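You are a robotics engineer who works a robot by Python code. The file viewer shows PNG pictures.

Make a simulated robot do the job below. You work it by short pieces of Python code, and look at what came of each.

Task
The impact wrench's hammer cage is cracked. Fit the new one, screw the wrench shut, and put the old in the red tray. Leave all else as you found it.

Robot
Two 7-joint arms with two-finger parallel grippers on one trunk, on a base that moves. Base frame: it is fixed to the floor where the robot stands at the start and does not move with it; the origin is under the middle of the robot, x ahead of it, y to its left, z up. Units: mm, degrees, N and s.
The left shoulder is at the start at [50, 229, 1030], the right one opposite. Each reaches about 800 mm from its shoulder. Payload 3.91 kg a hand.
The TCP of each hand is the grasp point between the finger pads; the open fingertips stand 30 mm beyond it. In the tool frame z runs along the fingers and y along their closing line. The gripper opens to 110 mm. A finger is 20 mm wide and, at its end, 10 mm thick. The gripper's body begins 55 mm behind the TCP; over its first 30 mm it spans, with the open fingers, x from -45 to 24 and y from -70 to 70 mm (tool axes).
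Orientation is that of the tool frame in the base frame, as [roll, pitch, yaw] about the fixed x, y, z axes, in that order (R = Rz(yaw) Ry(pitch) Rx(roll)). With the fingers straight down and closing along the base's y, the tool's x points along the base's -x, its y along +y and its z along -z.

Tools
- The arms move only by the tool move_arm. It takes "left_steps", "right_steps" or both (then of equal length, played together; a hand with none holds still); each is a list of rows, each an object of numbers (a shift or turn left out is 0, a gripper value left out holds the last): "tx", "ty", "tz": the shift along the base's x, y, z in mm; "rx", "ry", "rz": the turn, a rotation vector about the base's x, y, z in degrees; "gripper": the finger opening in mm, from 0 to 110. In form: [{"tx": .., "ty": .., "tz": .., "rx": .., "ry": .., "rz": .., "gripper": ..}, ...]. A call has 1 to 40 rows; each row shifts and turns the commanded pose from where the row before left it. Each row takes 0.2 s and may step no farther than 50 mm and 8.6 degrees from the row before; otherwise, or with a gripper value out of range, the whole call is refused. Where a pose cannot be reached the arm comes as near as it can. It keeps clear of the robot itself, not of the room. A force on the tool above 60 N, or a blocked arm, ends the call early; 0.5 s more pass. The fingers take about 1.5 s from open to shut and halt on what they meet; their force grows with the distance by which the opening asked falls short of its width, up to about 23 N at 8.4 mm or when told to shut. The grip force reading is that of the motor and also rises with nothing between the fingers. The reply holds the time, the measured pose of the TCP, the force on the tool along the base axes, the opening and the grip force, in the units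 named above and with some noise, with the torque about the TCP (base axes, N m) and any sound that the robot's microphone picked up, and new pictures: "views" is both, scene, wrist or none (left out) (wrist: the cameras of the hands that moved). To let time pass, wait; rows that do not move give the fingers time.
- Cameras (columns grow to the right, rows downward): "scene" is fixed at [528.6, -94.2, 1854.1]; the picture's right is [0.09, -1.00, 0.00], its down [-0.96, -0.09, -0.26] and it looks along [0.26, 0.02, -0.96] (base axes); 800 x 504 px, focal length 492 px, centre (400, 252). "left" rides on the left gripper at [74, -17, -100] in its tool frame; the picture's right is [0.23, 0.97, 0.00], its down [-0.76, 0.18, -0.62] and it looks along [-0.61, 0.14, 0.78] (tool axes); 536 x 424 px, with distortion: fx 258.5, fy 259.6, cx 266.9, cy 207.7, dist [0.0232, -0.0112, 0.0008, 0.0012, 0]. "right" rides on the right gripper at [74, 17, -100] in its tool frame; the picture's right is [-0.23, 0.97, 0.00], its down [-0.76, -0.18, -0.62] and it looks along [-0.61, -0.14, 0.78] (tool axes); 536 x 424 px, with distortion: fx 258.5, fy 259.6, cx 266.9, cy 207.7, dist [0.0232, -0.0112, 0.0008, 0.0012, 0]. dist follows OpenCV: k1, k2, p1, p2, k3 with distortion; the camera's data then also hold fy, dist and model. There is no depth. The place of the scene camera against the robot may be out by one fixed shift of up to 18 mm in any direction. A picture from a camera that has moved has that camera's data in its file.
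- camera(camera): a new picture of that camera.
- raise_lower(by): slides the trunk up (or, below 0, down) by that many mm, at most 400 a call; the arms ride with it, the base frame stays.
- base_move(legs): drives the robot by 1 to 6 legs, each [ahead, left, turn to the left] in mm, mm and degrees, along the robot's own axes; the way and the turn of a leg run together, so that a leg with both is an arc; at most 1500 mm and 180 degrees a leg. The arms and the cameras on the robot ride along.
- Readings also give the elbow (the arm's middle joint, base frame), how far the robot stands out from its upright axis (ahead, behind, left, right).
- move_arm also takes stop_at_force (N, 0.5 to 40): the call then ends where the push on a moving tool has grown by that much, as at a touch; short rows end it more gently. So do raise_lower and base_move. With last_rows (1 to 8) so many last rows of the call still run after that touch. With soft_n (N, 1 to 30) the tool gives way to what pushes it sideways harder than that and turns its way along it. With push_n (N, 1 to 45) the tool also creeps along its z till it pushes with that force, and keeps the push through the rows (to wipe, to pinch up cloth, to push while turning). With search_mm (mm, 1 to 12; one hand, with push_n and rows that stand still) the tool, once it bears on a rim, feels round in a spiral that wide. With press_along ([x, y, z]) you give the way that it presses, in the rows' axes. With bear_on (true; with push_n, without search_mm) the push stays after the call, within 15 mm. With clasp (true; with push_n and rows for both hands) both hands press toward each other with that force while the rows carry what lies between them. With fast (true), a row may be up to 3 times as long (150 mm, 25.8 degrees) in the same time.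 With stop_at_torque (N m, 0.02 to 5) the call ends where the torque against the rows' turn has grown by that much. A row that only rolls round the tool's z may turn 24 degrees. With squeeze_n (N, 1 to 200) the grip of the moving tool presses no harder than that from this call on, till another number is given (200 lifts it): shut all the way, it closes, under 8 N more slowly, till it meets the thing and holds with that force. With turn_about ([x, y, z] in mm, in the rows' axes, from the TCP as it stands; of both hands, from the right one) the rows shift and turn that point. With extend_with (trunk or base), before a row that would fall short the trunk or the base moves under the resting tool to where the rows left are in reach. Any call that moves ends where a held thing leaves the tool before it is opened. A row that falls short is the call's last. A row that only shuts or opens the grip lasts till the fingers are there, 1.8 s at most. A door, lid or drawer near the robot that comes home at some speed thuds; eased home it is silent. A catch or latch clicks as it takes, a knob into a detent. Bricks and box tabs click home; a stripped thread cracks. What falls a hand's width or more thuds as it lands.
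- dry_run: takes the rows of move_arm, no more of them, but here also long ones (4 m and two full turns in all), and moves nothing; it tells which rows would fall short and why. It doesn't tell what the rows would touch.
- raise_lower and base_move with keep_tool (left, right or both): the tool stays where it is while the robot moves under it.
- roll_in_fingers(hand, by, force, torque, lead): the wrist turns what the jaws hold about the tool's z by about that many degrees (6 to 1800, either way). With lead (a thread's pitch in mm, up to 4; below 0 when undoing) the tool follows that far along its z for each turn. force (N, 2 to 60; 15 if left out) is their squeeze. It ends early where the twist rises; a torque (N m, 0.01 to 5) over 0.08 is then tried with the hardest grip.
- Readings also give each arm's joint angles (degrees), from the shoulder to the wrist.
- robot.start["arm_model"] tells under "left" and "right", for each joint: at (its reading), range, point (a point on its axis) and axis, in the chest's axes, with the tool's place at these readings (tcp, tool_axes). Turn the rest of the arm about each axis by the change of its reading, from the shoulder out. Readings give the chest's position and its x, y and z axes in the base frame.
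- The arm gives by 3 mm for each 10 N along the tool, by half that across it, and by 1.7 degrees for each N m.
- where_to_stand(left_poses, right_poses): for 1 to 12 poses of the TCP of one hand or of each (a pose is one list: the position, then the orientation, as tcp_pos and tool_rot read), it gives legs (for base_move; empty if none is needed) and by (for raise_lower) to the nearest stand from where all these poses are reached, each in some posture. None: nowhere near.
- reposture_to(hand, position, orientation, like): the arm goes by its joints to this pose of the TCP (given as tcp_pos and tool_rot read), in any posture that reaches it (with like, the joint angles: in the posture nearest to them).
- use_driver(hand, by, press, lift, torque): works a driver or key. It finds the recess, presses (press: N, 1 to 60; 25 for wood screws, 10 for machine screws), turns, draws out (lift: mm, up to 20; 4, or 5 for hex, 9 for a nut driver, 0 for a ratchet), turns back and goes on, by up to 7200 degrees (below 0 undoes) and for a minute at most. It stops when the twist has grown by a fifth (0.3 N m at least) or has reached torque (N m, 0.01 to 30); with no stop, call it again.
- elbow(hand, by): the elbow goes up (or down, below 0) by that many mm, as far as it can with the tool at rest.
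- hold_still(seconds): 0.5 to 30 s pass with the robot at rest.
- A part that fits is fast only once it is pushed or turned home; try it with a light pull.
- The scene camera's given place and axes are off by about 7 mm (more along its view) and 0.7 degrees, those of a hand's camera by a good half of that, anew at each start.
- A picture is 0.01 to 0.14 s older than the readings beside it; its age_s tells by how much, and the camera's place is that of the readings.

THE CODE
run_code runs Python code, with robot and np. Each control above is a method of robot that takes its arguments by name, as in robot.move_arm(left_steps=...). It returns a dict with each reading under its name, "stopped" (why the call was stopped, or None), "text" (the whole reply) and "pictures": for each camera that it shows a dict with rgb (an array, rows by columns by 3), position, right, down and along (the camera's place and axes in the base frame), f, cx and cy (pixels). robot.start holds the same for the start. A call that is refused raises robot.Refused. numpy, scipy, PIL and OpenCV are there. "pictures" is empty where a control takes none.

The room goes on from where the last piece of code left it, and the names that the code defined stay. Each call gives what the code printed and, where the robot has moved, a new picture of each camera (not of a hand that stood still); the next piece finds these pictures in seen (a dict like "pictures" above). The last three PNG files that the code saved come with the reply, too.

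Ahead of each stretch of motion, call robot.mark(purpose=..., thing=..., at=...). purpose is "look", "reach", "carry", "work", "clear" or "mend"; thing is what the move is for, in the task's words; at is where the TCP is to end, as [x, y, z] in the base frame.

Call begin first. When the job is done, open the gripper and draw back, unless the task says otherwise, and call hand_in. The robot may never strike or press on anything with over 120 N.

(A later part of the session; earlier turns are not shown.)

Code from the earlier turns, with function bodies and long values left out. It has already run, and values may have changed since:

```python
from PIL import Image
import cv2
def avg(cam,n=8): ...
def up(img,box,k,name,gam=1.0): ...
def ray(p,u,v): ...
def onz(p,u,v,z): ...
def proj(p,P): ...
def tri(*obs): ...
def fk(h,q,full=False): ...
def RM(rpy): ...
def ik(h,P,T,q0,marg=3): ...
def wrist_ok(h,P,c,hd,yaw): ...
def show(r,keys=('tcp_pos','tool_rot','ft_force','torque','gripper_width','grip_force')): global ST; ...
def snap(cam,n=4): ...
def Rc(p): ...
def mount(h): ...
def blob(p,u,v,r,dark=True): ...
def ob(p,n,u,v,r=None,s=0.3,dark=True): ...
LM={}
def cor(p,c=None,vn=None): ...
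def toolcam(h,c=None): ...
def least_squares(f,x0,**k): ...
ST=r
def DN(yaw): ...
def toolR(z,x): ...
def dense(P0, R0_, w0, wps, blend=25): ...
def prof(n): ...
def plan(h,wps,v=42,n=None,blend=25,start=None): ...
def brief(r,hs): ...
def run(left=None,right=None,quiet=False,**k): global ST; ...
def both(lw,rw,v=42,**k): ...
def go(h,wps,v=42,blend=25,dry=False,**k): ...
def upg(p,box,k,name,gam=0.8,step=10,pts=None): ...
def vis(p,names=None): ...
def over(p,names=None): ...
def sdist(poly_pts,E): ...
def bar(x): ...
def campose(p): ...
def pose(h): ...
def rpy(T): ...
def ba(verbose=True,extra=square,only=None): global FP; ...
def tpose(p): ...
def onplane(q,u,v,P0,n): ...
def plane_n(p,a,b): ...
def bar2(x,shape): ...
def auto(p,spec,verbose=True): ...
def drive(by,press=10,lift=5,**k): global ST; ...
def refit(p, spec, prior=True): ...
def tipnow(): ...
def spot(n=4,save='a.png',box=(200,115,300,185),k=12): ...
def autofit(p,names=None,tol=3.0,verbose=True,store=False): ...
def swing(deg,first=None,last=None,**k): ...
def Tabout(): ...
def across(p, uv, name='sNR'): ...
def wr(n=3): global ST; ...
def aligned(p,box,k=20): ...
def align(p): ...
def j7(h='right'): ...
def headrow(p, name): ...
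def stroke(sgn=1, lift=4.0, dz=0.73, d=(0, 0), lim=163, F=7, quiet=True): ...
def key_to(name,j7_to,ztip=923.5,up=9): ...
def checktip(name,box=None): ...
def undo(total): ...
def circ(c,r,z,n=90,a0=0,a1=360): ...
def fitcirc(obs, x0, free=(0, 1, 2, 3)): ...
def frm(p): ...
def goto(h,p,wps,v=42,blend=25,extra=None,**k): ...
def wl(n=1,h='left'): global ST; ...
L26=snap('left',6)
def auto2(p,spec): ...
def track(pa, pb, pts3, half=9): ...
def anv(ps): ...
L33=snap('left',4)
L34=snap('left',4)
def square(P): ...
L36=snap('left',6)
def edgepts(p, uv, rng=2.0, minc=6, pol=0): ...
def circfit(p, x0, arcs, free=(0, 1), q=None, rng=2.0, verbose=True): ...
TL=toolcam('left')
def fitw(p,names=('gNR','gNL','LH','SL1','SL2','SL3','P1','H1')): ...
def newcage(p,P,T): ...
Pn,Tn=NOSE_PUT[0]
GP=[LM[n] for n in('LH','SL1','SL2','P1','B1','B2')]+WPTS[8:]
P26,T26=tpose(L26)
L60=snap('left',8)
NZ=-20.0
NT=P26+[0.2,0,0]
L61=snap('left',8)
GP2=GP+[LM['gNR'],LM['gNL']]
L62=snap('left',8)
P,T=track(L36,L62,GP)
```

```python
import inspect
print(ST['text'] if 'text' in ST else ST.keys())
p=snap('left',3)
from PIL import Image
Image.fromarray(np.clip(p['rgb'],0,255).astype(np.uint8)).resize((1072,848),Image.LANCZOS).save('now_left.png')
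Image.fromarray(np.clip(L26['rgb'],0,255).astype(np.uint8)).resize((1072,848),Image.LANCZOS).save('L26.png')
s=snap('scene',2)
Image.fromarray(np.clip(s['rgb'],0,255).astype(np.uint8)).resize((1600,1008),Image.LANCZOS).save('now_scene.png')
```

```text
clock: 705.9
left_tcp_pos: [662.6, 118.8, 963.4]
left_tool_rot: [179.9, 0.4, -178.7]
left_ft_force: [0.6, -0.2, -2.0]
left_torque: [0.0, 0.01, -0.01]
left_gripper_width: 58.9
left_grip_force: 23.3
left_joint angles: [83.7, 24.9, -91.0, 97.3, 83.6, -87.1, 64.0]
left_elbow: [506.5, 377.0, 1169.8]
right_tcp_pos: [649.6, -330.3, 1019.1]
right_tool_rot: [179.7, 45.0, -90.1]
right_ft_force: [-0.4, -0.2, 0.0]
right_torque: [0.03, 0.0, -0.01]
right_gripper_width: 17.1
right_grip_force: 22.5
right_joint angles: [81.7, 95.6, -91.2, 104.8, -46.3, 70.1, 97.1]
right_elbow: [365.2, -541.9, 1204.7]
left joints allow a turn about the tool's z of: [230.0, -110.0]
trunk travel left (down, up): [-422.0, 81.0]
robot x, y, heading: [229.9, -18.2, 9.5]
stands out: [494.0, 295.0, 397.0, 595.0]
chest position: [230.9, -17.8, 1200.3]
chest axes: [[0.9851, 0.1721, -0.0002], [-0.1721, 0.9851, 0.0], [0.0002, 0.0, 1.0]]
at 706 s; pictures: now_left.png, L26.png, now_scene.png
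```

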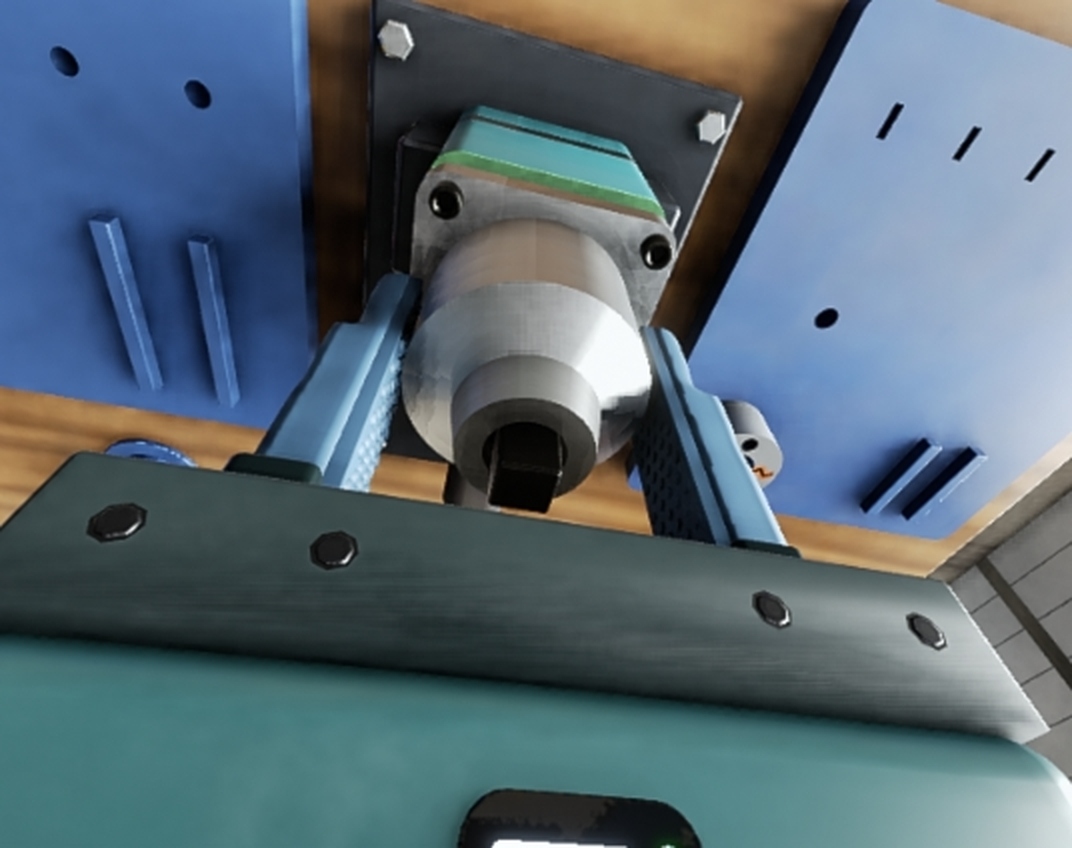

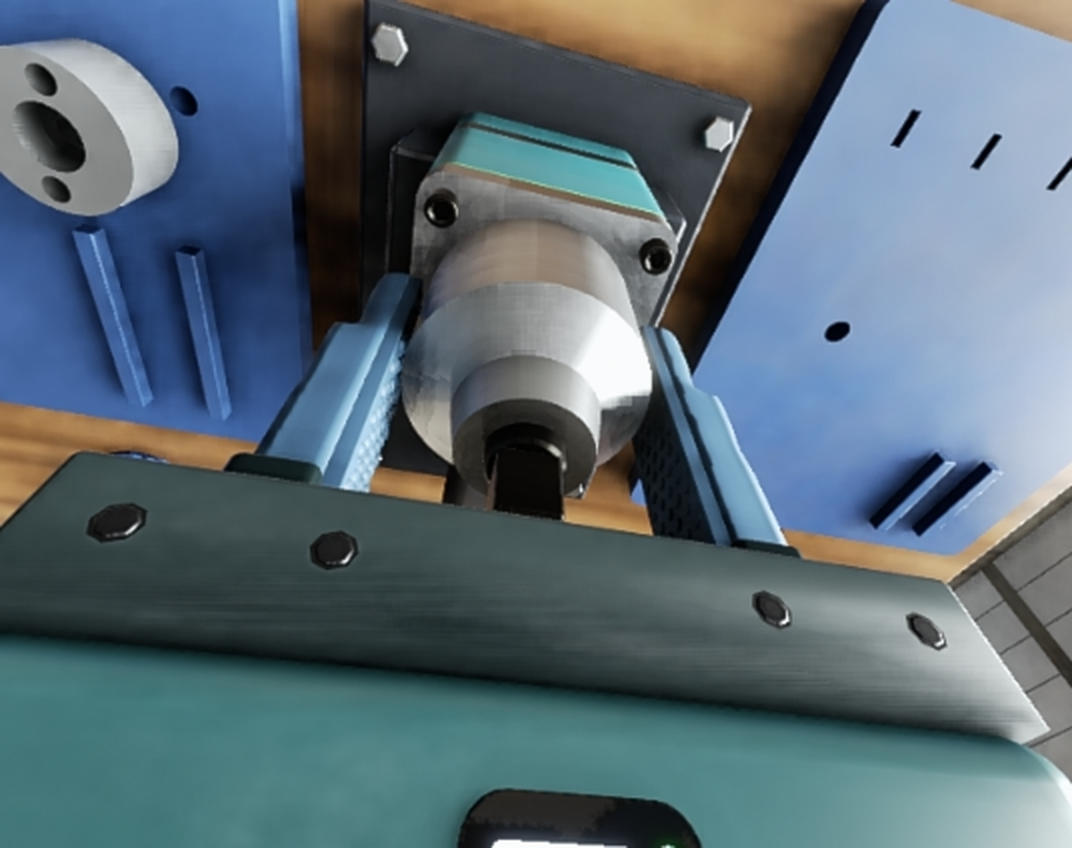

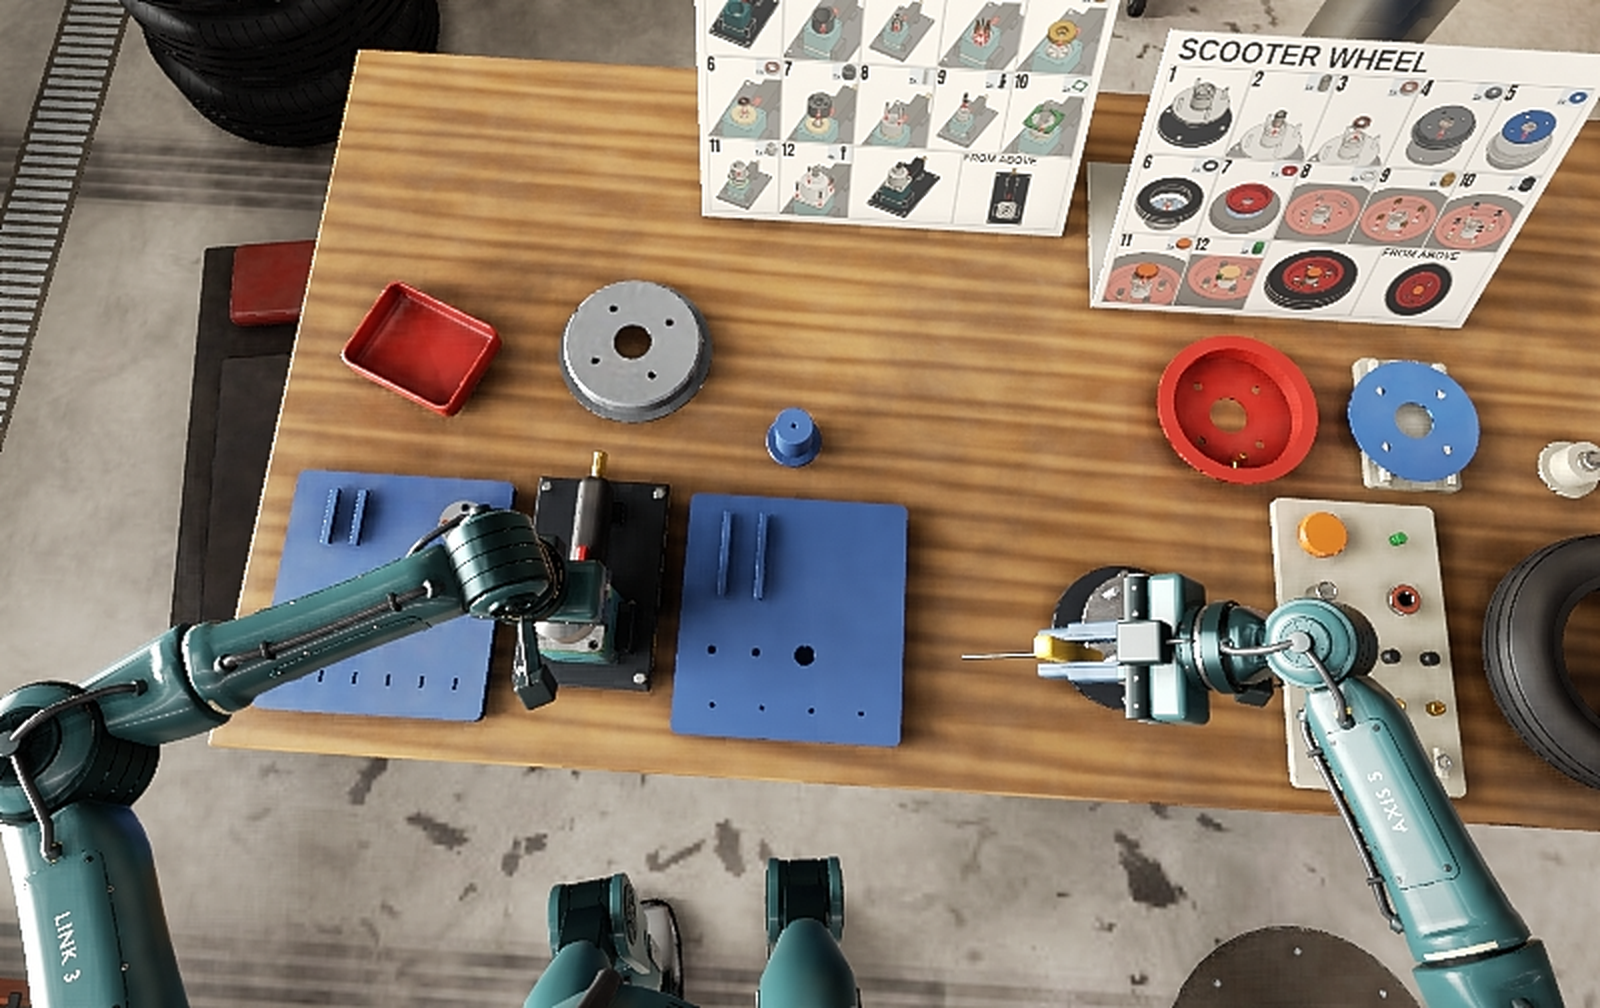

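```python
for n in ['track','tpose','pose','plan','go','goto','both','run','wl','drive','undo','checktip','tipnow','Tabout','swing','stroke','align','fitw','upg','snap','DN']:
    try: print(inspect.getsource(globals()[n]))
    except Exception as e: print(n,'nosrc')
print(GP)
print(track(L36,p,GP))
print(track(L26,p,GP))
print(NT,rpy(T26))
```

```text
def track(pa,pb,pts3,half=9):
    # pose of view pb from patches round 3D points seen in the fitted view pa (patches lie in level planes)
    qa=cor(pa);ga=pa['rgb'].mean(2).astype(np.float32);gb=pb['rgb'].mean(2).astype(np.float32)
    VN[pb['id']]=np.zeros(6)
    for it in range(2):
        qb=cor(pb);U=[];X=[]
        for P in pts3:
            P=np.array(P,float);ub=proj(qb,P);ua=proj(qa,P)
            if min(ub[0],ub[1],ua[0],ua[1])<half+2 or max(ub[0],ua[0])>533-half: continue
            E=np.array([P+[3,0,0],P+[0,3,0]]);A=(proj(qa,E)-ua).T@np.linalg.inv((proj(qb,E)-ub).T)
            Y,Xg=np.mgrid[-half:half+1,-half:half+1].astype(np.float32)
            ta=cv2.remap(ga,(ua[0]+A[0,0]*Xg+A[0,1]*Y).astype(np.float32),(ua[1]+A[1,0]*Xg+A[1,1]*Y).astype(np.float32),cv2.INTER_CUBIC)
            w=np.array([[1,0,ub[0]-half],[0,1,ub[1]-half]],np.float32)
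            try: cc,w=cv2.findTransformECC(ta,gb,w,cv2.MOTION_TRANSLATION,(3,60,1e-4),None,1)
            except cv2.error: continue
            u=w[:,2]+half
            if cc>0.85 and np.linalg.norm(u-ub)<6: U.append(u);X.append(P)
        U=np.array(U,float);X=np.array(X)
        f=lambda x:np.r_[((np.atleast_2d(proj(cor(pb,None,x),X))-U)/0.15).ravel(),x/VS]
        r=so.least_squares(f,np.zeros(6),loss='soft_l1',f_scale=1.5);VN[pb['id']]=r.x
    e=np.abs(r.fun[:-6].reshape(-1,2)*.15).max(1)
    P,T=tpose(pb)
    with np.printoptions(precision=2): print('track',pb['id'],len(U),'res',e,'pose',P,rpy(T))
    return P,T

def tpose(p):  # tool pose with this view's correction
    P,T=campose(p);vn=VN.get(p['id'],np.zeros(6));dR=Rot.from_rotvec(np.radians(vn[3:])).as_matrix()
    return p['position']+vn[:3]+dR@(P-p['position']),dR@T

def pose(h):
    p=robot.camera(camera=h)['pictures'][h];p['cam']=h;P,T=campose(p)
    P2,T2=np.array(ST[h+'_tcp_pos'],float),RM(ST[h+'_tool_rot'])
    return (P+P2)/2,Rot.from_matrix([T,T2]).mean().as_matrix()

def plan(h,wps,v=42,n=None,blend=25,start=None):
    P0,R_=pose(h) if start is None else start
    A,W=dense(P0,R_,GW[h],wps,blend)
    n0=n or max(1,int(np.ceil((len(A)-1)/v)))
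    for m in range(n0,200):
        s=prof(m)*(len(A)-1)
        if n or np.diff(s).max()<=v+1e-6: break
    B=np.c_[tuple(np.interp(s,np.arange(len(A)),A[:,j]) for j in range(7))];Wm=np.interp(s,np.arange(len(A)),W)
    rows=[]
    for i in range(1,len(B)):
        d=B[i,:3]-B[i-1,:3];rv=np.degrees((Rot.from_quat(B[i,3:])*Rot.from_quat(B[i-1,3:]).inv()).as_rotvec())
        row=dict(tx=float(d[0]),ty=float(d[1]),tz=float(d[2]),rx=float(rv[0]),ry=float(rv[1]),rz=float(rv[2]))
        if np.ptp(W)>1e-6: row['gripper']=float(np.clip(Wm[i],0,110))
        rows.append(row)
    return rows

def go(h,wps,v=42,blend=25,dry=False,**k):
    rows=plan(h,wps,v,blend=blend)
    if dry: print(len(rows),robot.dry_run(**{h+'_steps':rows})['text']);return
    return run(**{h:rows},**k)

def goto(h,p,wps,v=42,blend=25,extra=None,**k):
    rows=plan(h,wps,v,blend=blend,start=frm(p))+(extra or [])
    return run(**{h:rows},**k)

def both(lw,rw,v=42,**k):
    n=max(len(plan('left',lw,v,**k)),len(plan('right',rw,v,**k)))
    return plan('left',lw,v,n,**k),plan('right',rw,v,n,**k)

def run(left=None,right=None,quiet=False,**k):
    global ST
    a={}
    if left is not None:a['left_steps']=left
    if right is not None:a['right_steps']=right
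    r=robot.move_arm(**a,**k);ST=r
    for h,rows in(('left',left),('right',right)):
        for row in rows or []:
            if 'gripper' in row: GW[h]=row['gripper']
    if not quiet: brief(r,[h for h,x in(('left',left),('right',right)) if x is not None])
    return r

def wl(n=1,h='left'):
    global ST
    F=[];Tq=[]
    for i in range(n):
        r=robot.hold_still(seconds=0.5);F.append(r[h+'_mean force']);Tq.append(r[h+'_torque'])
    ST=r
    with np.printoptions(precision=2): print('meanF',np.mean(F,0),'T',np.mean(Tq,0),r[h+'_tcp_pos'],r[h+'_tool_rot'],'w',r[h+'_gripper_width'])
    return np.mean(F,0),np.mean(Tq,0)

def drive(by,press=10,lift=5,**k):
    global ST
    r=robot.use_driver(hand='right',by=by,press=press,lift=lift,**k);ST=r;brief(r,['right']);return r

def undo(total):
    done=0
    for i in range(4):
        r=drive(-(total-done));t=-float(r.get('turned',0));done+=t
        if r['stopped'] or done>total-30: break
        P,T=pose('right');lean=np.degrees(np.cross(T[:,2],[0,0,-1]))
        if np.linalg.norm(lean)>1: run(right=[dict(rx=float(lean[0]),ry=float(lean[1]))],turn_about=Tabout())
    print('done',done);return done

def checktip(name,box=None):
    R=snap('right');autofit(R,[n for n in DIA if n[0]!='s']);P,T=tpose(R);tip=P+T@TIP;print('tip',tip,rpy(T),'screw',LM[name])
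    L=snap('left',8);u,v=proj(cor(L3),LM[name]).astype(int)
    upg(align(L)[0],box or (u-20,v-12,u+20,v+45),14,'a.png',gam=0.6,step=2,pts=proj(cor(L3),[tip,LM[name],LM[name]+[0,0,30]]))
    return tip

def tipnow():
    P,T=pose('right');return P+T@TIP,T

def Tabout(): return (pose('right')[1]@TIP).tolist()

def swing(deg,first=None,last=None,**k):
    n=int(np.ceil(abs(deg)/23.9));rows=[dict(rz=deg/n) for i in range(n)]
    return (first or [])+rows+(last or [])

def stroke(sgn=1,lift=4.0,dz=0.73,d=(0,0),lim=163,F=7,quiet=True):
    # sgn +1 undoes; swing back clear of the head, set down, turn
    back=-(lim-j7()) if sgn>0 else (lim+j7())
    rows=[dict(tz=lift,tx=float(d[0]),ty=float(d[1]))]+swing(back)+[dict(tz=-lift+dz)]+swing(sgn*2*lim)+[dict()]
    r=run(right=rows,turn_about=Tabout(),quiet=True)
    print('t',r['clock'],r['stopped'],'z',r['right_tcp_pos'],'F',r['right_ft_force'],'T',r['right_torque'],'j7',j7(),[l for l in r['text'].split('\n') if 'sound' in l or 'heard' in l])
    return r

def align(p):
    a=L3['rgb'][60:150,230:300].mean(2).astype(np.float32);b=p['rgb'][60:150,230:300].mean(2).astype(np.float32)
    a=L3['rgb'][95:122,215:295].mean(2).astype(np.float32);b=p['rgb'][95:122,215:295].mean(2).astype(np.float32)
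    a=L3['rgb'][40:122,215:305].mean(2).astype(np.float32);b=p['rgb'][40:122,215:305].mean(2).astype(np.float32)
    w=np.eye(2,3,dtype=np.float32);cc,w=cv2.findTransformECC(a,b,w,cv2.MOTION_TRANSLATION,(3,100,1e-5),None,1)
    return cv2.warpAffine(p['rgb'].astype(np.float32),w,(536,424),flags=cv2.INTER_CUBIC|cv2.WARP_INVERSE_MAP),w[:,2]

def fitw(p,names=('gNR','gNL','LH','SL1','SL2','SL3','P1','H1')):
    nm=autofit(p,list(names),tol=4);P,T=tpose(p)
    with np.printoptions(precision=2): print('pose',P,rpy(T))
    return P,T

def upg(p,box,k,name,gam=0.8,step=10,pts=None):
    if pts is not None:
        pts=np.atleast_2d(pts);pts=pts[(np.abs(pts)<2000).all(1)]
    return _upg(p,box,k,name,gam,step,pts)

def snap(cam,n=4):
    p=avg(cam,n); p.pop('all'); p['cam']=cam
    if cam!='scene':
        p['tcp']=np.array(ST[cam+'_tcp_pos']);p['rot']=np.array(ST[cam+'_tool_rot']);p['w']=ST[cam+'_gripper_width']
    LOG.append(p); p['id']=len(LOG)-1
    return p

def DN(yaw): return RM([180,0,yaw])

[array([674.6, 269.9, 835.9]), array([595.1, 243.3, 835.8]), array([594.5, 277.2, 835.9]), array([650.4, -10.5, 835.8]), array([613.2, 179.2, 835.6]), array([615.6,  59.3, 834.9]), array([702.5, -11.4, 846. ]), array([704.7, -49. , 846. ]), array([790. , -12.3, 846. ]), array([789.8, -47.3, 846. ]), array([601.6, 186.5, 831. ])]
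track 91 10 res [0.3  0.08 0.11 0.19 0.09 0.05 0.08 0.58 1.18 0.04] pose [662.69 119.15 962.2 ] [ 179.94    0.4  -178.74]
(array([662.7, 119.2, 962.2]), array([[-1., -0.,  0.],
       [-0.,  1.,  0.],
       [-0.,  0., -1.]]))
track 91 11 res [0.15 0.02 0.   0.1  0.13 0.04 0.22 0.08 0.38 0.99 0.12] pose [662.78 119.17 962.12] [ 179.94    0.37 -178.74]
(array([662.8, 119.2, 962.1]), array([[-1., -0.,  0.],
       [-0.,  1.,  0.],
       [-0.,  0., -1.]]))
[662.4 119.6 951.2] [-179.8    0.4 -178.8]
at 706 s; pictures: none, as the robot has not moved
```

```python
robot.mark(purpose='carry',thing='nose of the impact wrench',at=NT.tolist())
r=run(left=[dict(tx=-0.3,ty=0.4,tz=-0.8)]+[dict(tz=-2.0)]*3+[dict(tz=-1.5)]*4+[dict(tz=-0.8)],stop_at_force=8)
wl()
L37=snap('left',6);track(L26,L37,GP)
def side(ps,box,k,name,gam=0.8):
    ims=[]
    for p in ps:
        a=np.clip(p['rgb'],0,255)[box[1]:box[3],box[0]:box[2]].astype(np.float32)/255
        a=cv2.resize(a,None,fx=k,fy=k,interpolation=cv2.INTER_CUBIC);ims.append((np.clip(a,0,1)**gam*255).astype(np.uint8))
    Image.fromarray(np.vstack(ims)).save(name)
side([L26,L37],(195,45,355,150),6,'a.png')
```

```text
t 708.0 stopped: stopped in row 8 (left hand): the force on the tool changed by as much as was asked; the commanded pose now lies on the row's line, as far along as the tool got
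  left [662.4, 119.4, 955.5] [-180.0, 0.5, -178.7] F [0.9, 0.0, -4.0] T [-0.03, -0.07, 0.01] w 58.8 g 23.0 q [83.0, 24.9, -91.2, 97.1, 82.7, -86.5, 63.9]
  | left joints allow a turn about the tool's z of: [230.0, -110.0]
  | stopped in row 8 (left hand): the force on the tool changed by as much as was asked; the commanded pose now lies on the row's line, as far along as the tool got
meanF [-0.15 -0.07 -4.32] T [-0.02 -0.06  0.01] [662.4, 119.4, 955.5] [-180.0, 0.4, -178.7] w 58.8
track 93 11 res [0.07 0.03 0.03 0.06 0.17 0.04 0.1  0.07 0.11 0.09 0.11] pose [662.8  119.44 955.13] [ 179.98    0.52 -178.76]
at 709 s; pictures: scene, left, a.png
```

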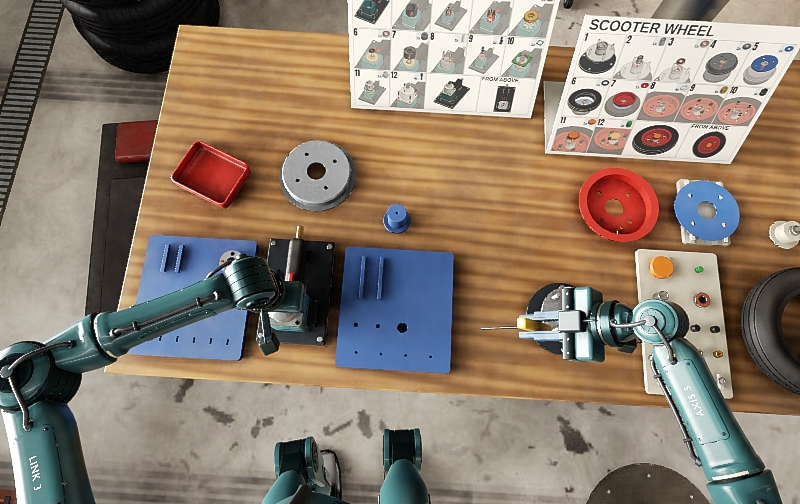

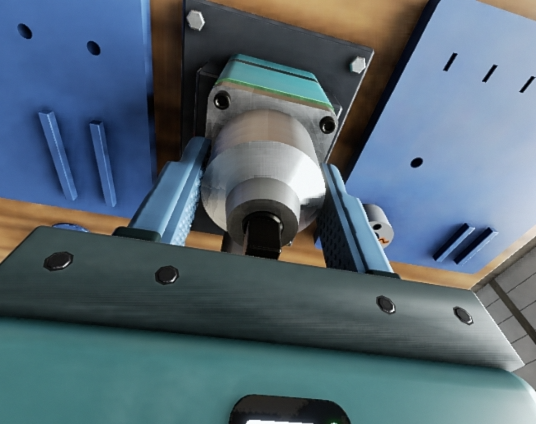

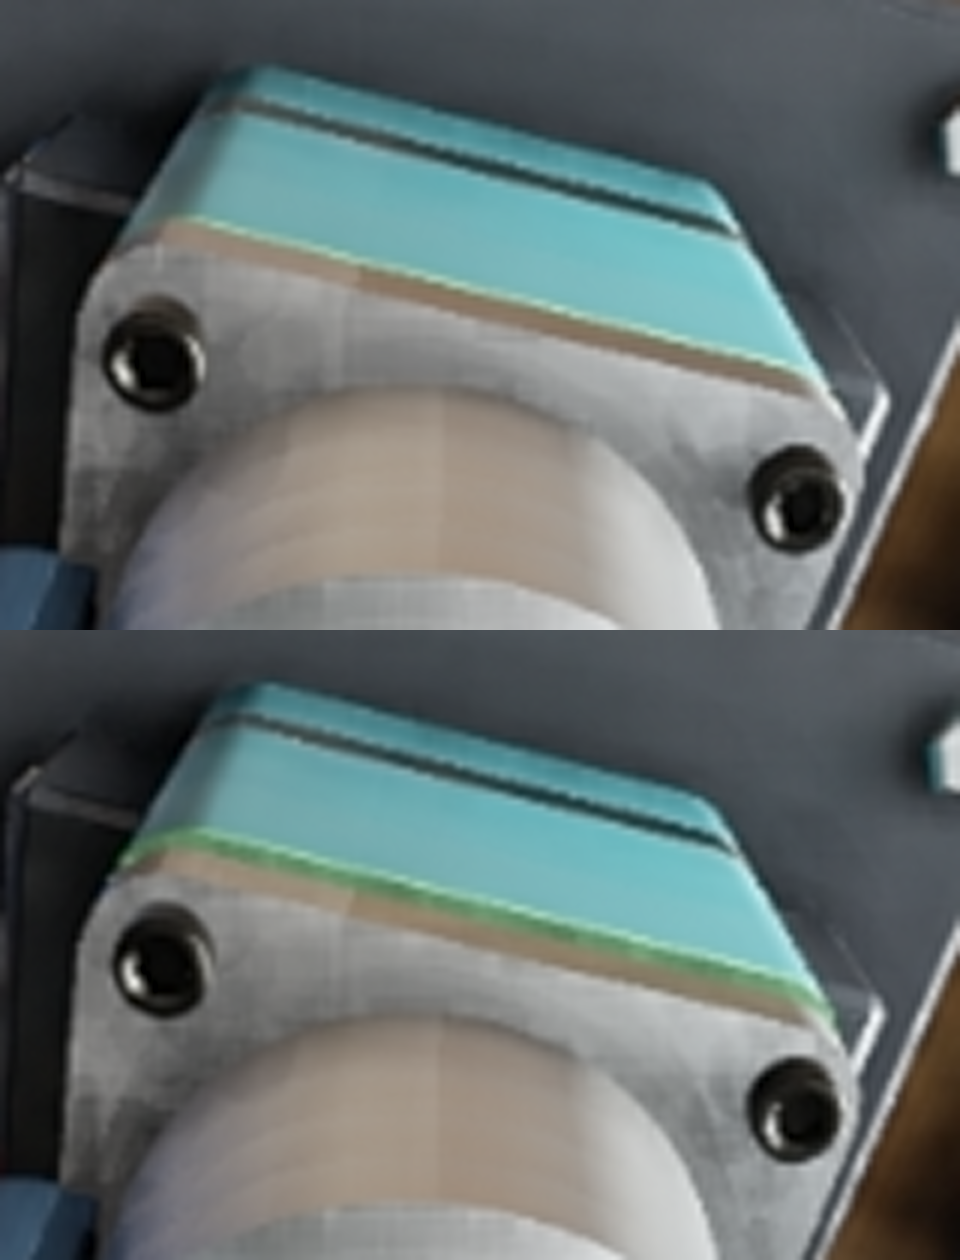

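```python
r=run(left=[dict(tx=-0.2,ty=0.1,tz=-1.0)]+[dict(tz=-1.0)]*4+[dict(tz=-0.6)],stop_at_force=12)
wl()
L38=snap('left',6);track(L26,L38,GP)
side([L26,L38],(195,45,355,150),6,'a.png')
```

```text
t 710.0 stopped: None
  left [661.1, 120.1, 952.5] [-180.0, 0.4, -178.7] F [-1.1, 0.6, 2.7] T [-0.02, -0.09, -0.01] w 58.8 g 22.9 q [82.6, 25.0, -91.4, 97.1, 82.4, -86.2, 63.8]
  | left joints allow a turn about the tool's z of: [230.0, -110.0]
meanF [-0.1   0.41  2.33] T [-0.03 -0.01  0.  ] [661.1, 120.1, 952.4] [-180.0, 0.4, -178.7] w 58.8
track 94 11 res [0.06 0.08 0.01 0.1  0.11 0.14 0.08 0.31 0.09 0.19 0.14] pose [662.33 119.87 951.95] [ 179.94    0.52 -178.76]
at 711 s; pictures: scene, left, a.png
```

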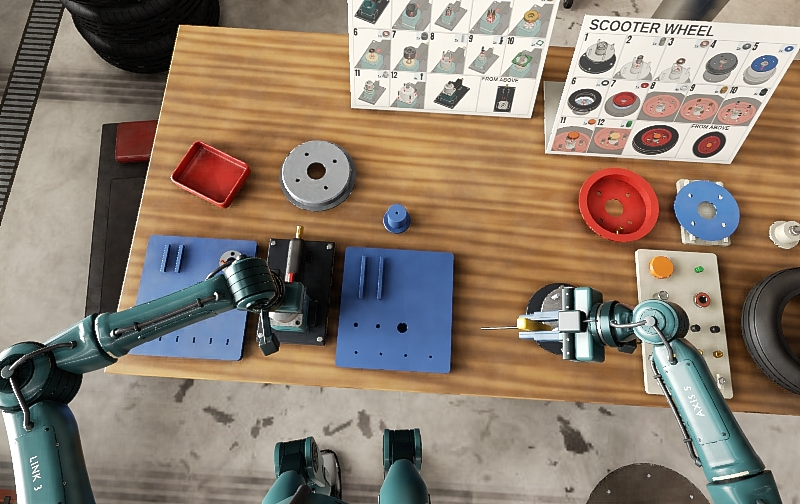

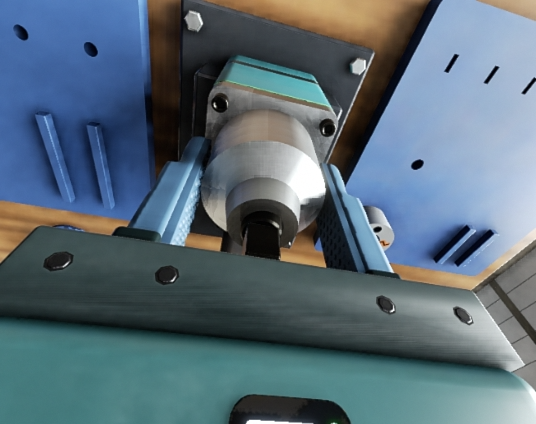

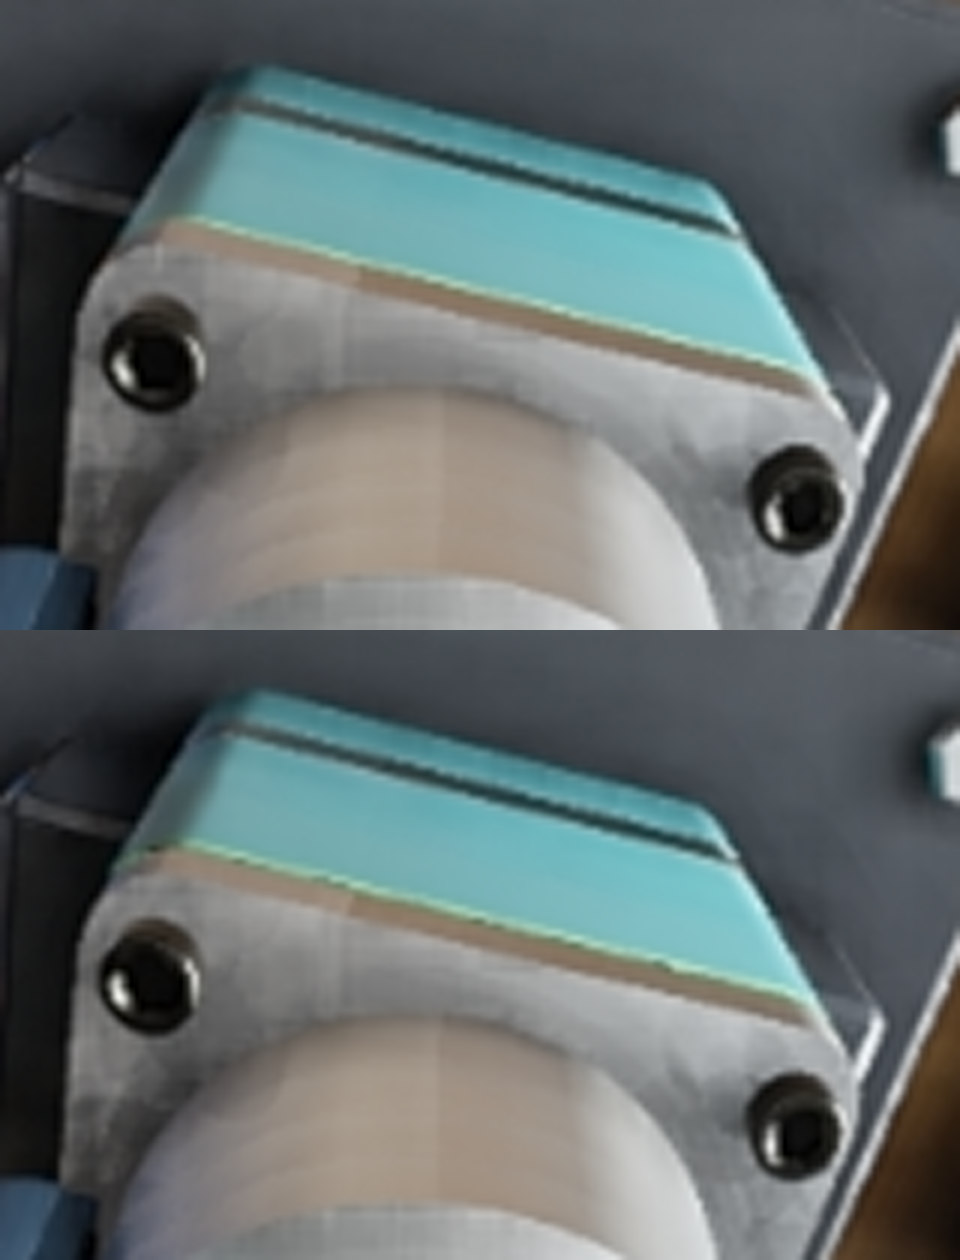

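```python
robot.mark(purpose='work',thing='nose of the impact wrench',at=NT.tolist())
r=run(left=[dict(tz=-1.0)]*4,stop_at_force=14)
wl()
L39=snap('left',6);track(L26,L39,GP)
side([L26,L39],(195,45,355,150),6,'a.png')
side([L26,L39],(200,170,340,270),6,'b.png',gam=0.6)
```

```text
t 711.6 stopped: None
  left [661.1, 120.1, 952.4] [179.9, 0.4, -178.7] F [-0.8, 1.0, 10.8] T [0.03, 0.11, -0.01] w 58.8 g 23.3 q [82.5, 24.8, -91.3, 96.9, 82.4, -86.3, 63.7]
  | left joints allow a turn about the tool's z of: [230.0, -110.0]
meanF [-0.75  1.15 10.45] T [ 0.04  0.05 -0.05] [661.1, 120.1, 952.4] [179.9, 0.4, -178.7] w 58.8
track 95 11 res [0.08 0.1  0.01 0.03 0.09 0.05 0.07 0.2  0.36 0.07 0.08] pose [662.32 119.87 951.94] [ 179.86    0.52 -178.73]
at 712 s; pictures: scene, a.png, b.png
```

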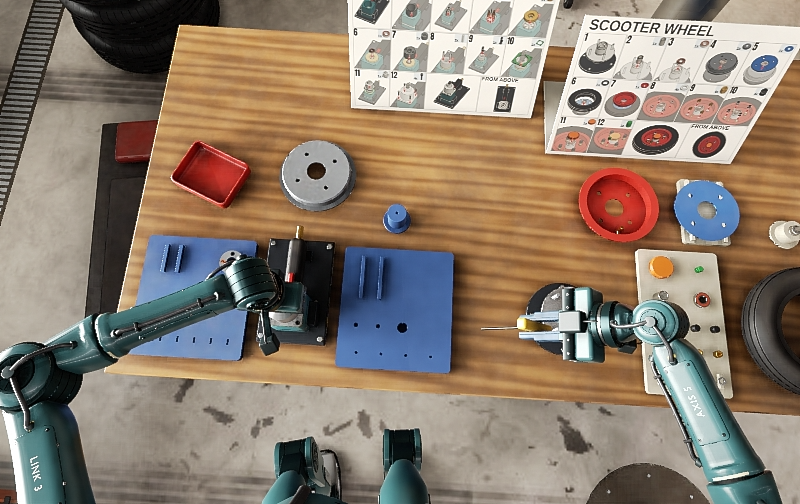

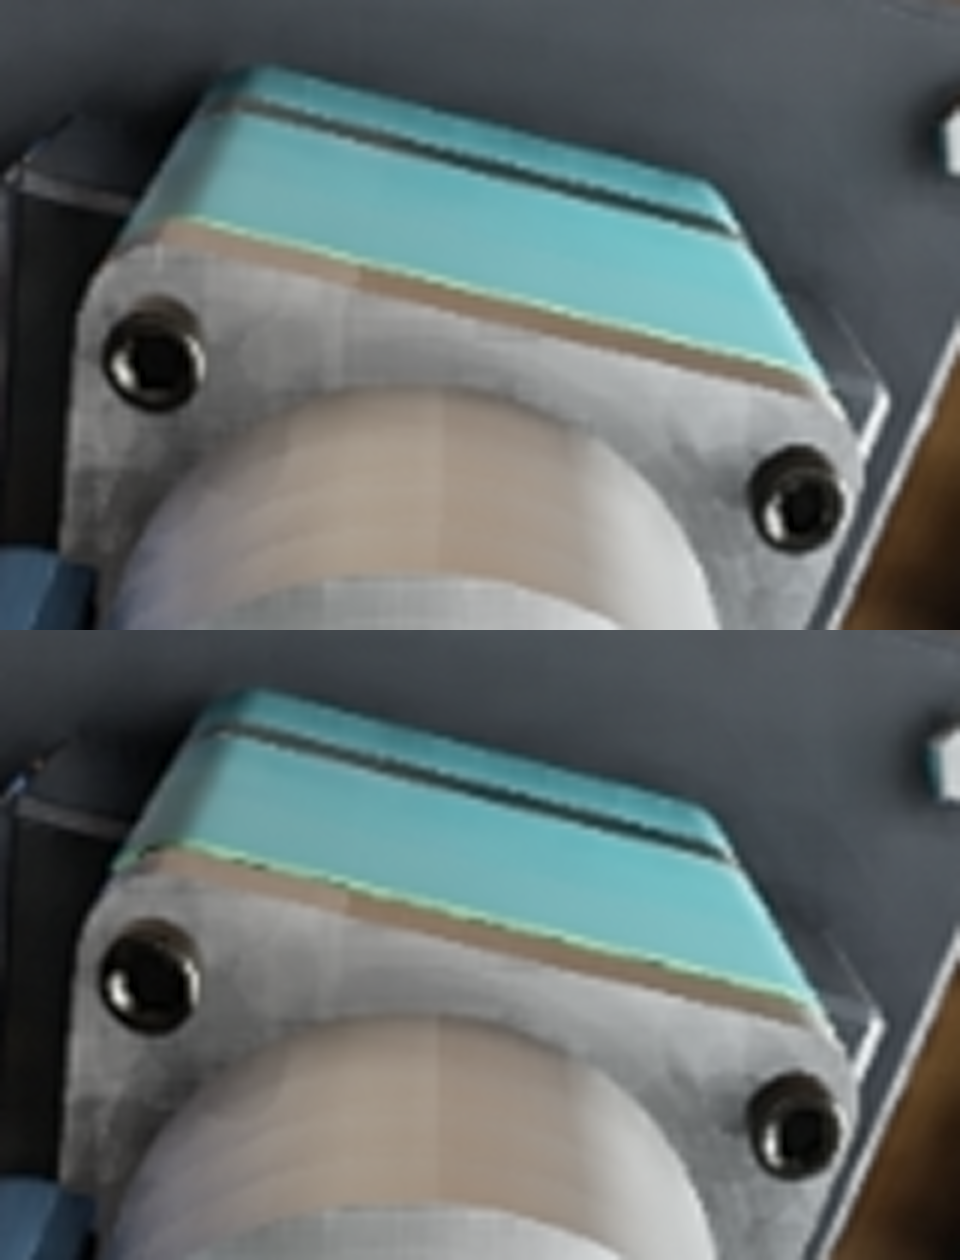

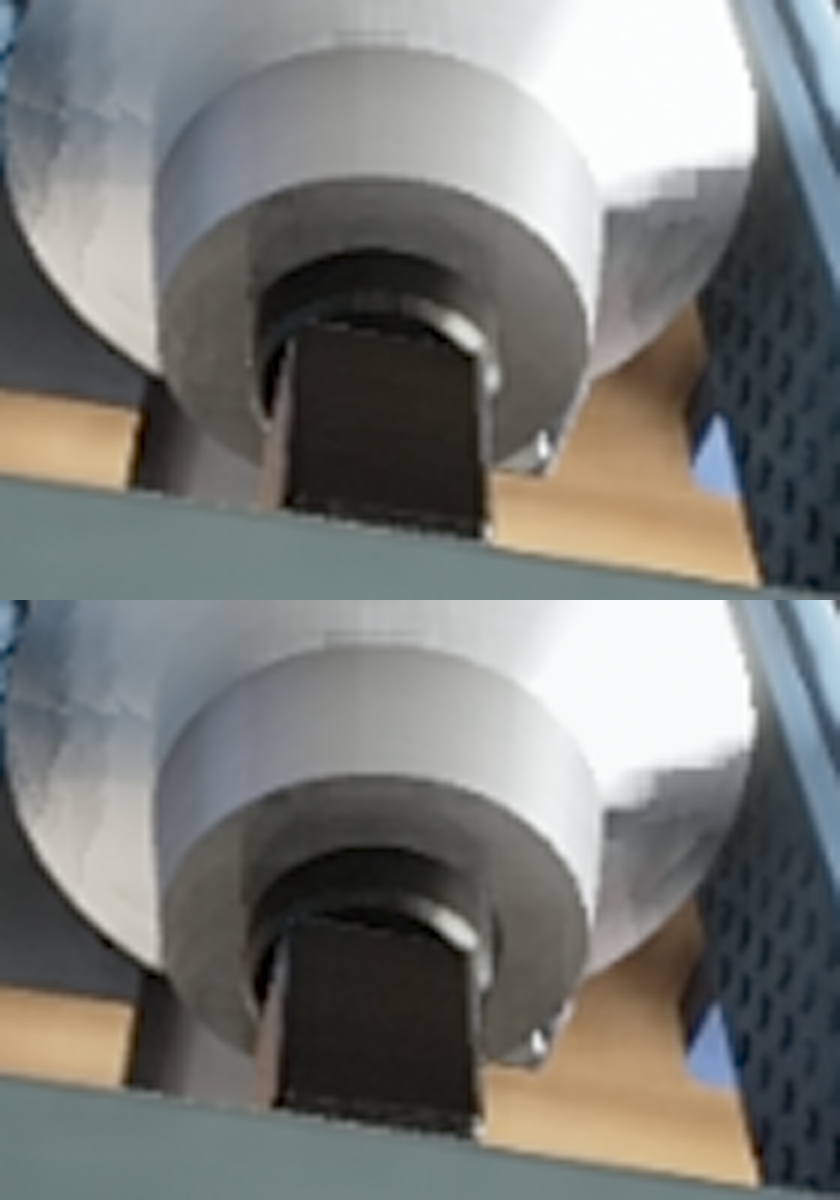

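```python
print(tpose(L26)[0],rpy(tpose(L26)[1]),L26['tcp'],L26['w'])
La=snap('left',16);track(L26,La,GP)
def ecc(pa,pb,u,v,hw,hh,mode=cv2.MOTION_TRANSLATION):
    a=pa['rgb'].mean(2).astype(np.float32);b=pb['rgb'].mean(2).astype(np.float32)
    w=np.array([[1,0,u-hw],[0,1,v-hh]],np.float32)
    cc,w=cv2.findTransformECC(a[v-hh:v+hh+1,u-hw:u+hw+1].copy(),b,w,mode,(3,100,1e-5),None,1)
    return cc,w[:,2]-[u-hw,v-hh]
with np.printoptions(precision=2):
  for n,a in dict(neckL=(232,205,10,14),neckR=(294,205,10,14),neckfront=(263,188,26,13),cone=(262,140,36,6),coneL=(207,190,6,20),coneR=(322,195,5,15),base=(262,113,30,6),flangeL=(212,92,5,6),flangeR=(336,120,4,8),houseL=(238,60,10,7),houseR=(312,78,10,7),anv=(262,226,15,8),fingL=(185,150,12,14),fingR=(335,175,10,14),body=(167,275,14,14),sNR=(221,104,10,10),sNL=(328,129,10,10)).items():
    try: print(n,*ecc(L26,La,*a))
    except Exception as e: print(n,'fail')
side([L26,La],(200,70,290,110),11,'a.png',gam=0.8)
side([L26,La],(270,80,360,135),10,'b.png',gam=0.8)
```

```text
[662.2 119.6 951.2] [-179.8    0.4 -178.8] [662.4 119.6 951.6] 58.9
track 96 11 res [0.08 0.09 0.01 0.01 0.11 0.04 0.06 0.19 0.37 0.06 0.07] pose [662.32 119.87 951.94] [ 179.86    0.52 -178.73]
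neckL 0.9949023455020445 [ 0.29 -0.29]
neckR 0.9969024662280077 [ 0.04 -0.46]
neckfront 0.9972485238859422 [ 0.2  -0.42]
cone 0.991507530488957 [-0.03 -0.09]
coneL 0.9938188082956044 [ 0.27 -0.46]
coneR 0.9882629148388223 [-0.46 -1.32]
base 0.9934159712514586 [-0.52  0.05]
flangeL 0.9507958370070541 [ 0.43 -1.55]
flangeR 0.9725393634073766 [-0.91 -1.11]
houseL 0.9888562559723422 [-1.23 -1.14]
houseR 0.9921142537517523 [-1.06 -0.99]
anv 0.9903176114936485 [-1.3  -0.55]
fingL 0.9770838538068428 [0.02 0.13]
fingR 0.9818067195396969 [-0.33 -0.53]
body 0.9988940802845261 [0.01 0.01]
sNR 0.9830629922428592 [-0.78 -1.49]
sNL 0.9674465234589509 [-0.57 -0.61]
at 712 s; pictures: a.png, b.png
```

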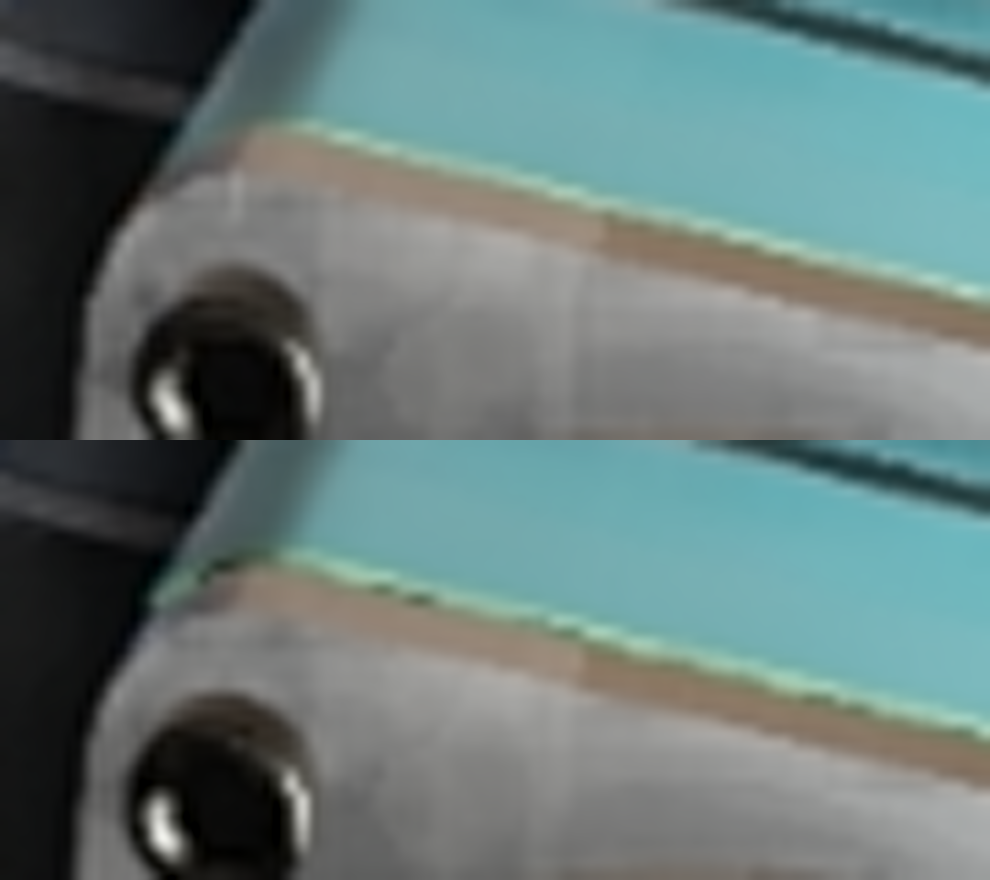

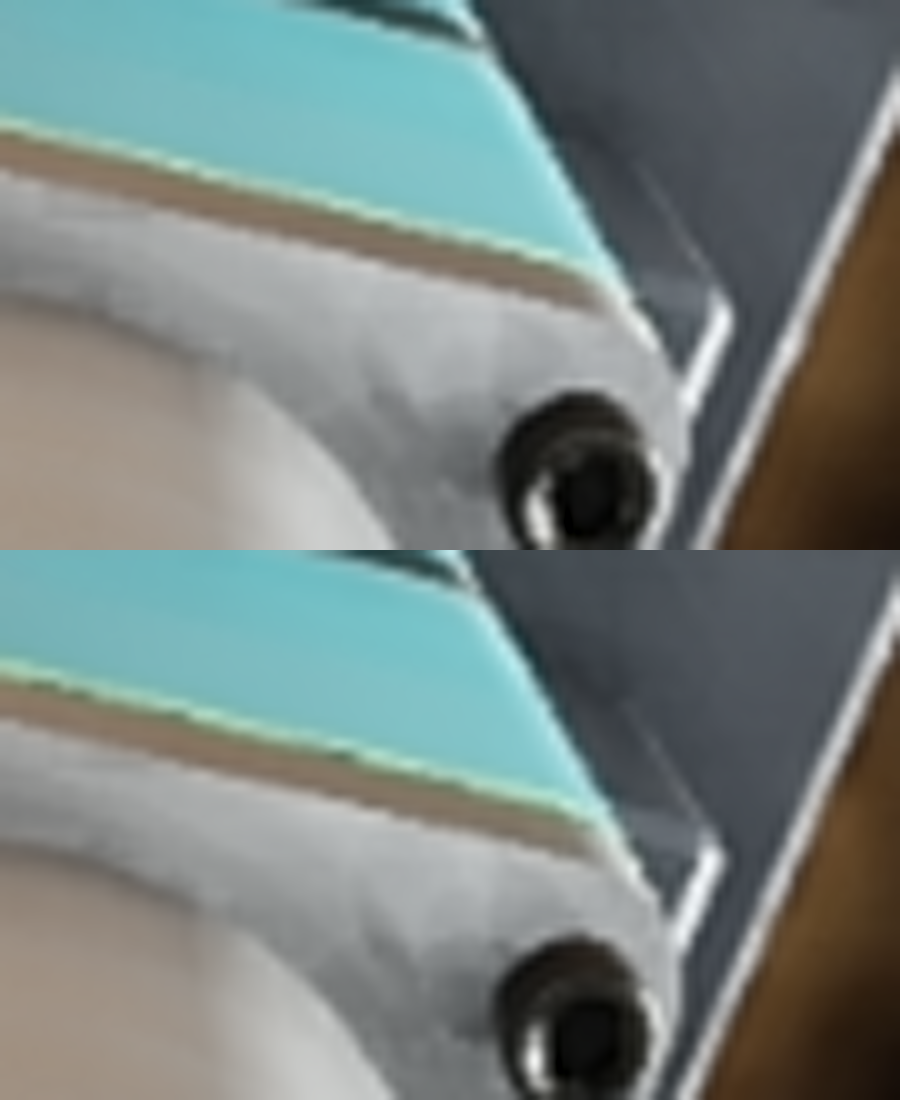

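```python
robot.mark(purpose='clear',thing='nose of the impact wrench',at=[662.4,119.6,952.0])
r=run(left=[dict(tz=3.5),dict(gripper=76)])
L40=snap('left',12);track(L26,L40,GP)
with np.printoptions(precision=2):
  for n,a in dict(neckL=(232,205,10,14),neckR=(294,205,10,14),neckfront=(263,188,26,13),cone=(262,140,36,6),base=(262,113,30,6),houseL=(238,60,10,7),houseR=(312,78,10,7),anv=(262,226,15,8),sNR=(221,104,10,10),sNL=(328,129,10,10)).items():
    try: print(n,*ecc(L26,L40,*a))
    except Exception as e: print(n,'fail')
side([L26,L40],(195,45,355,150),6,'a.png')
side([L26,L40],(200,170,340,270),6,'b.png',gam=0.6)
```

```text
t 712.8 stopped: None
  left [660.9, 119.9, 950.2] [-179.6, 0.5, -178.7] F [0.2, 0.3, -0.2] T [0.0, 0.02, 0.0] w 75.6 g 0.0 q [82.2, 25.2, -91.3, 97.1, 82.3, -85.8, 63.7]
  | left joints allow a turn about the tool's z of: [230.0, -110.0]
track 97 10 res [0.17 0.02 0.06 0.04 0.12 0.01 0.22 0.46 0.18 0.07] pose [662.36 120.35 949.8 ] [-179.56    0.44 -178.72]
neckL 0.9708558585155198 [-0.86  2.72]
neckR 0.8428426410068045 [1.15 5.36]
neckfront 0.9946184802897529 [-0.41  2.96]
cone 0.9670849796352466 [-0.01  2.39]
base 0.9854170493368168 [-0.5  1.4]
houseL 0.9957734336900936 [-0.3  -0.08]
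houseR 0.9865164816051034 [0.32 0.26]
anv 0.992228001544203 [-2.28  3.23]
sNR 0.976996152855851 [-1.26  0.08]
sNL 0.9728658309699044 [0.41 1.58]
at 713 s; pictures: scene, left, a.png, b.png
```

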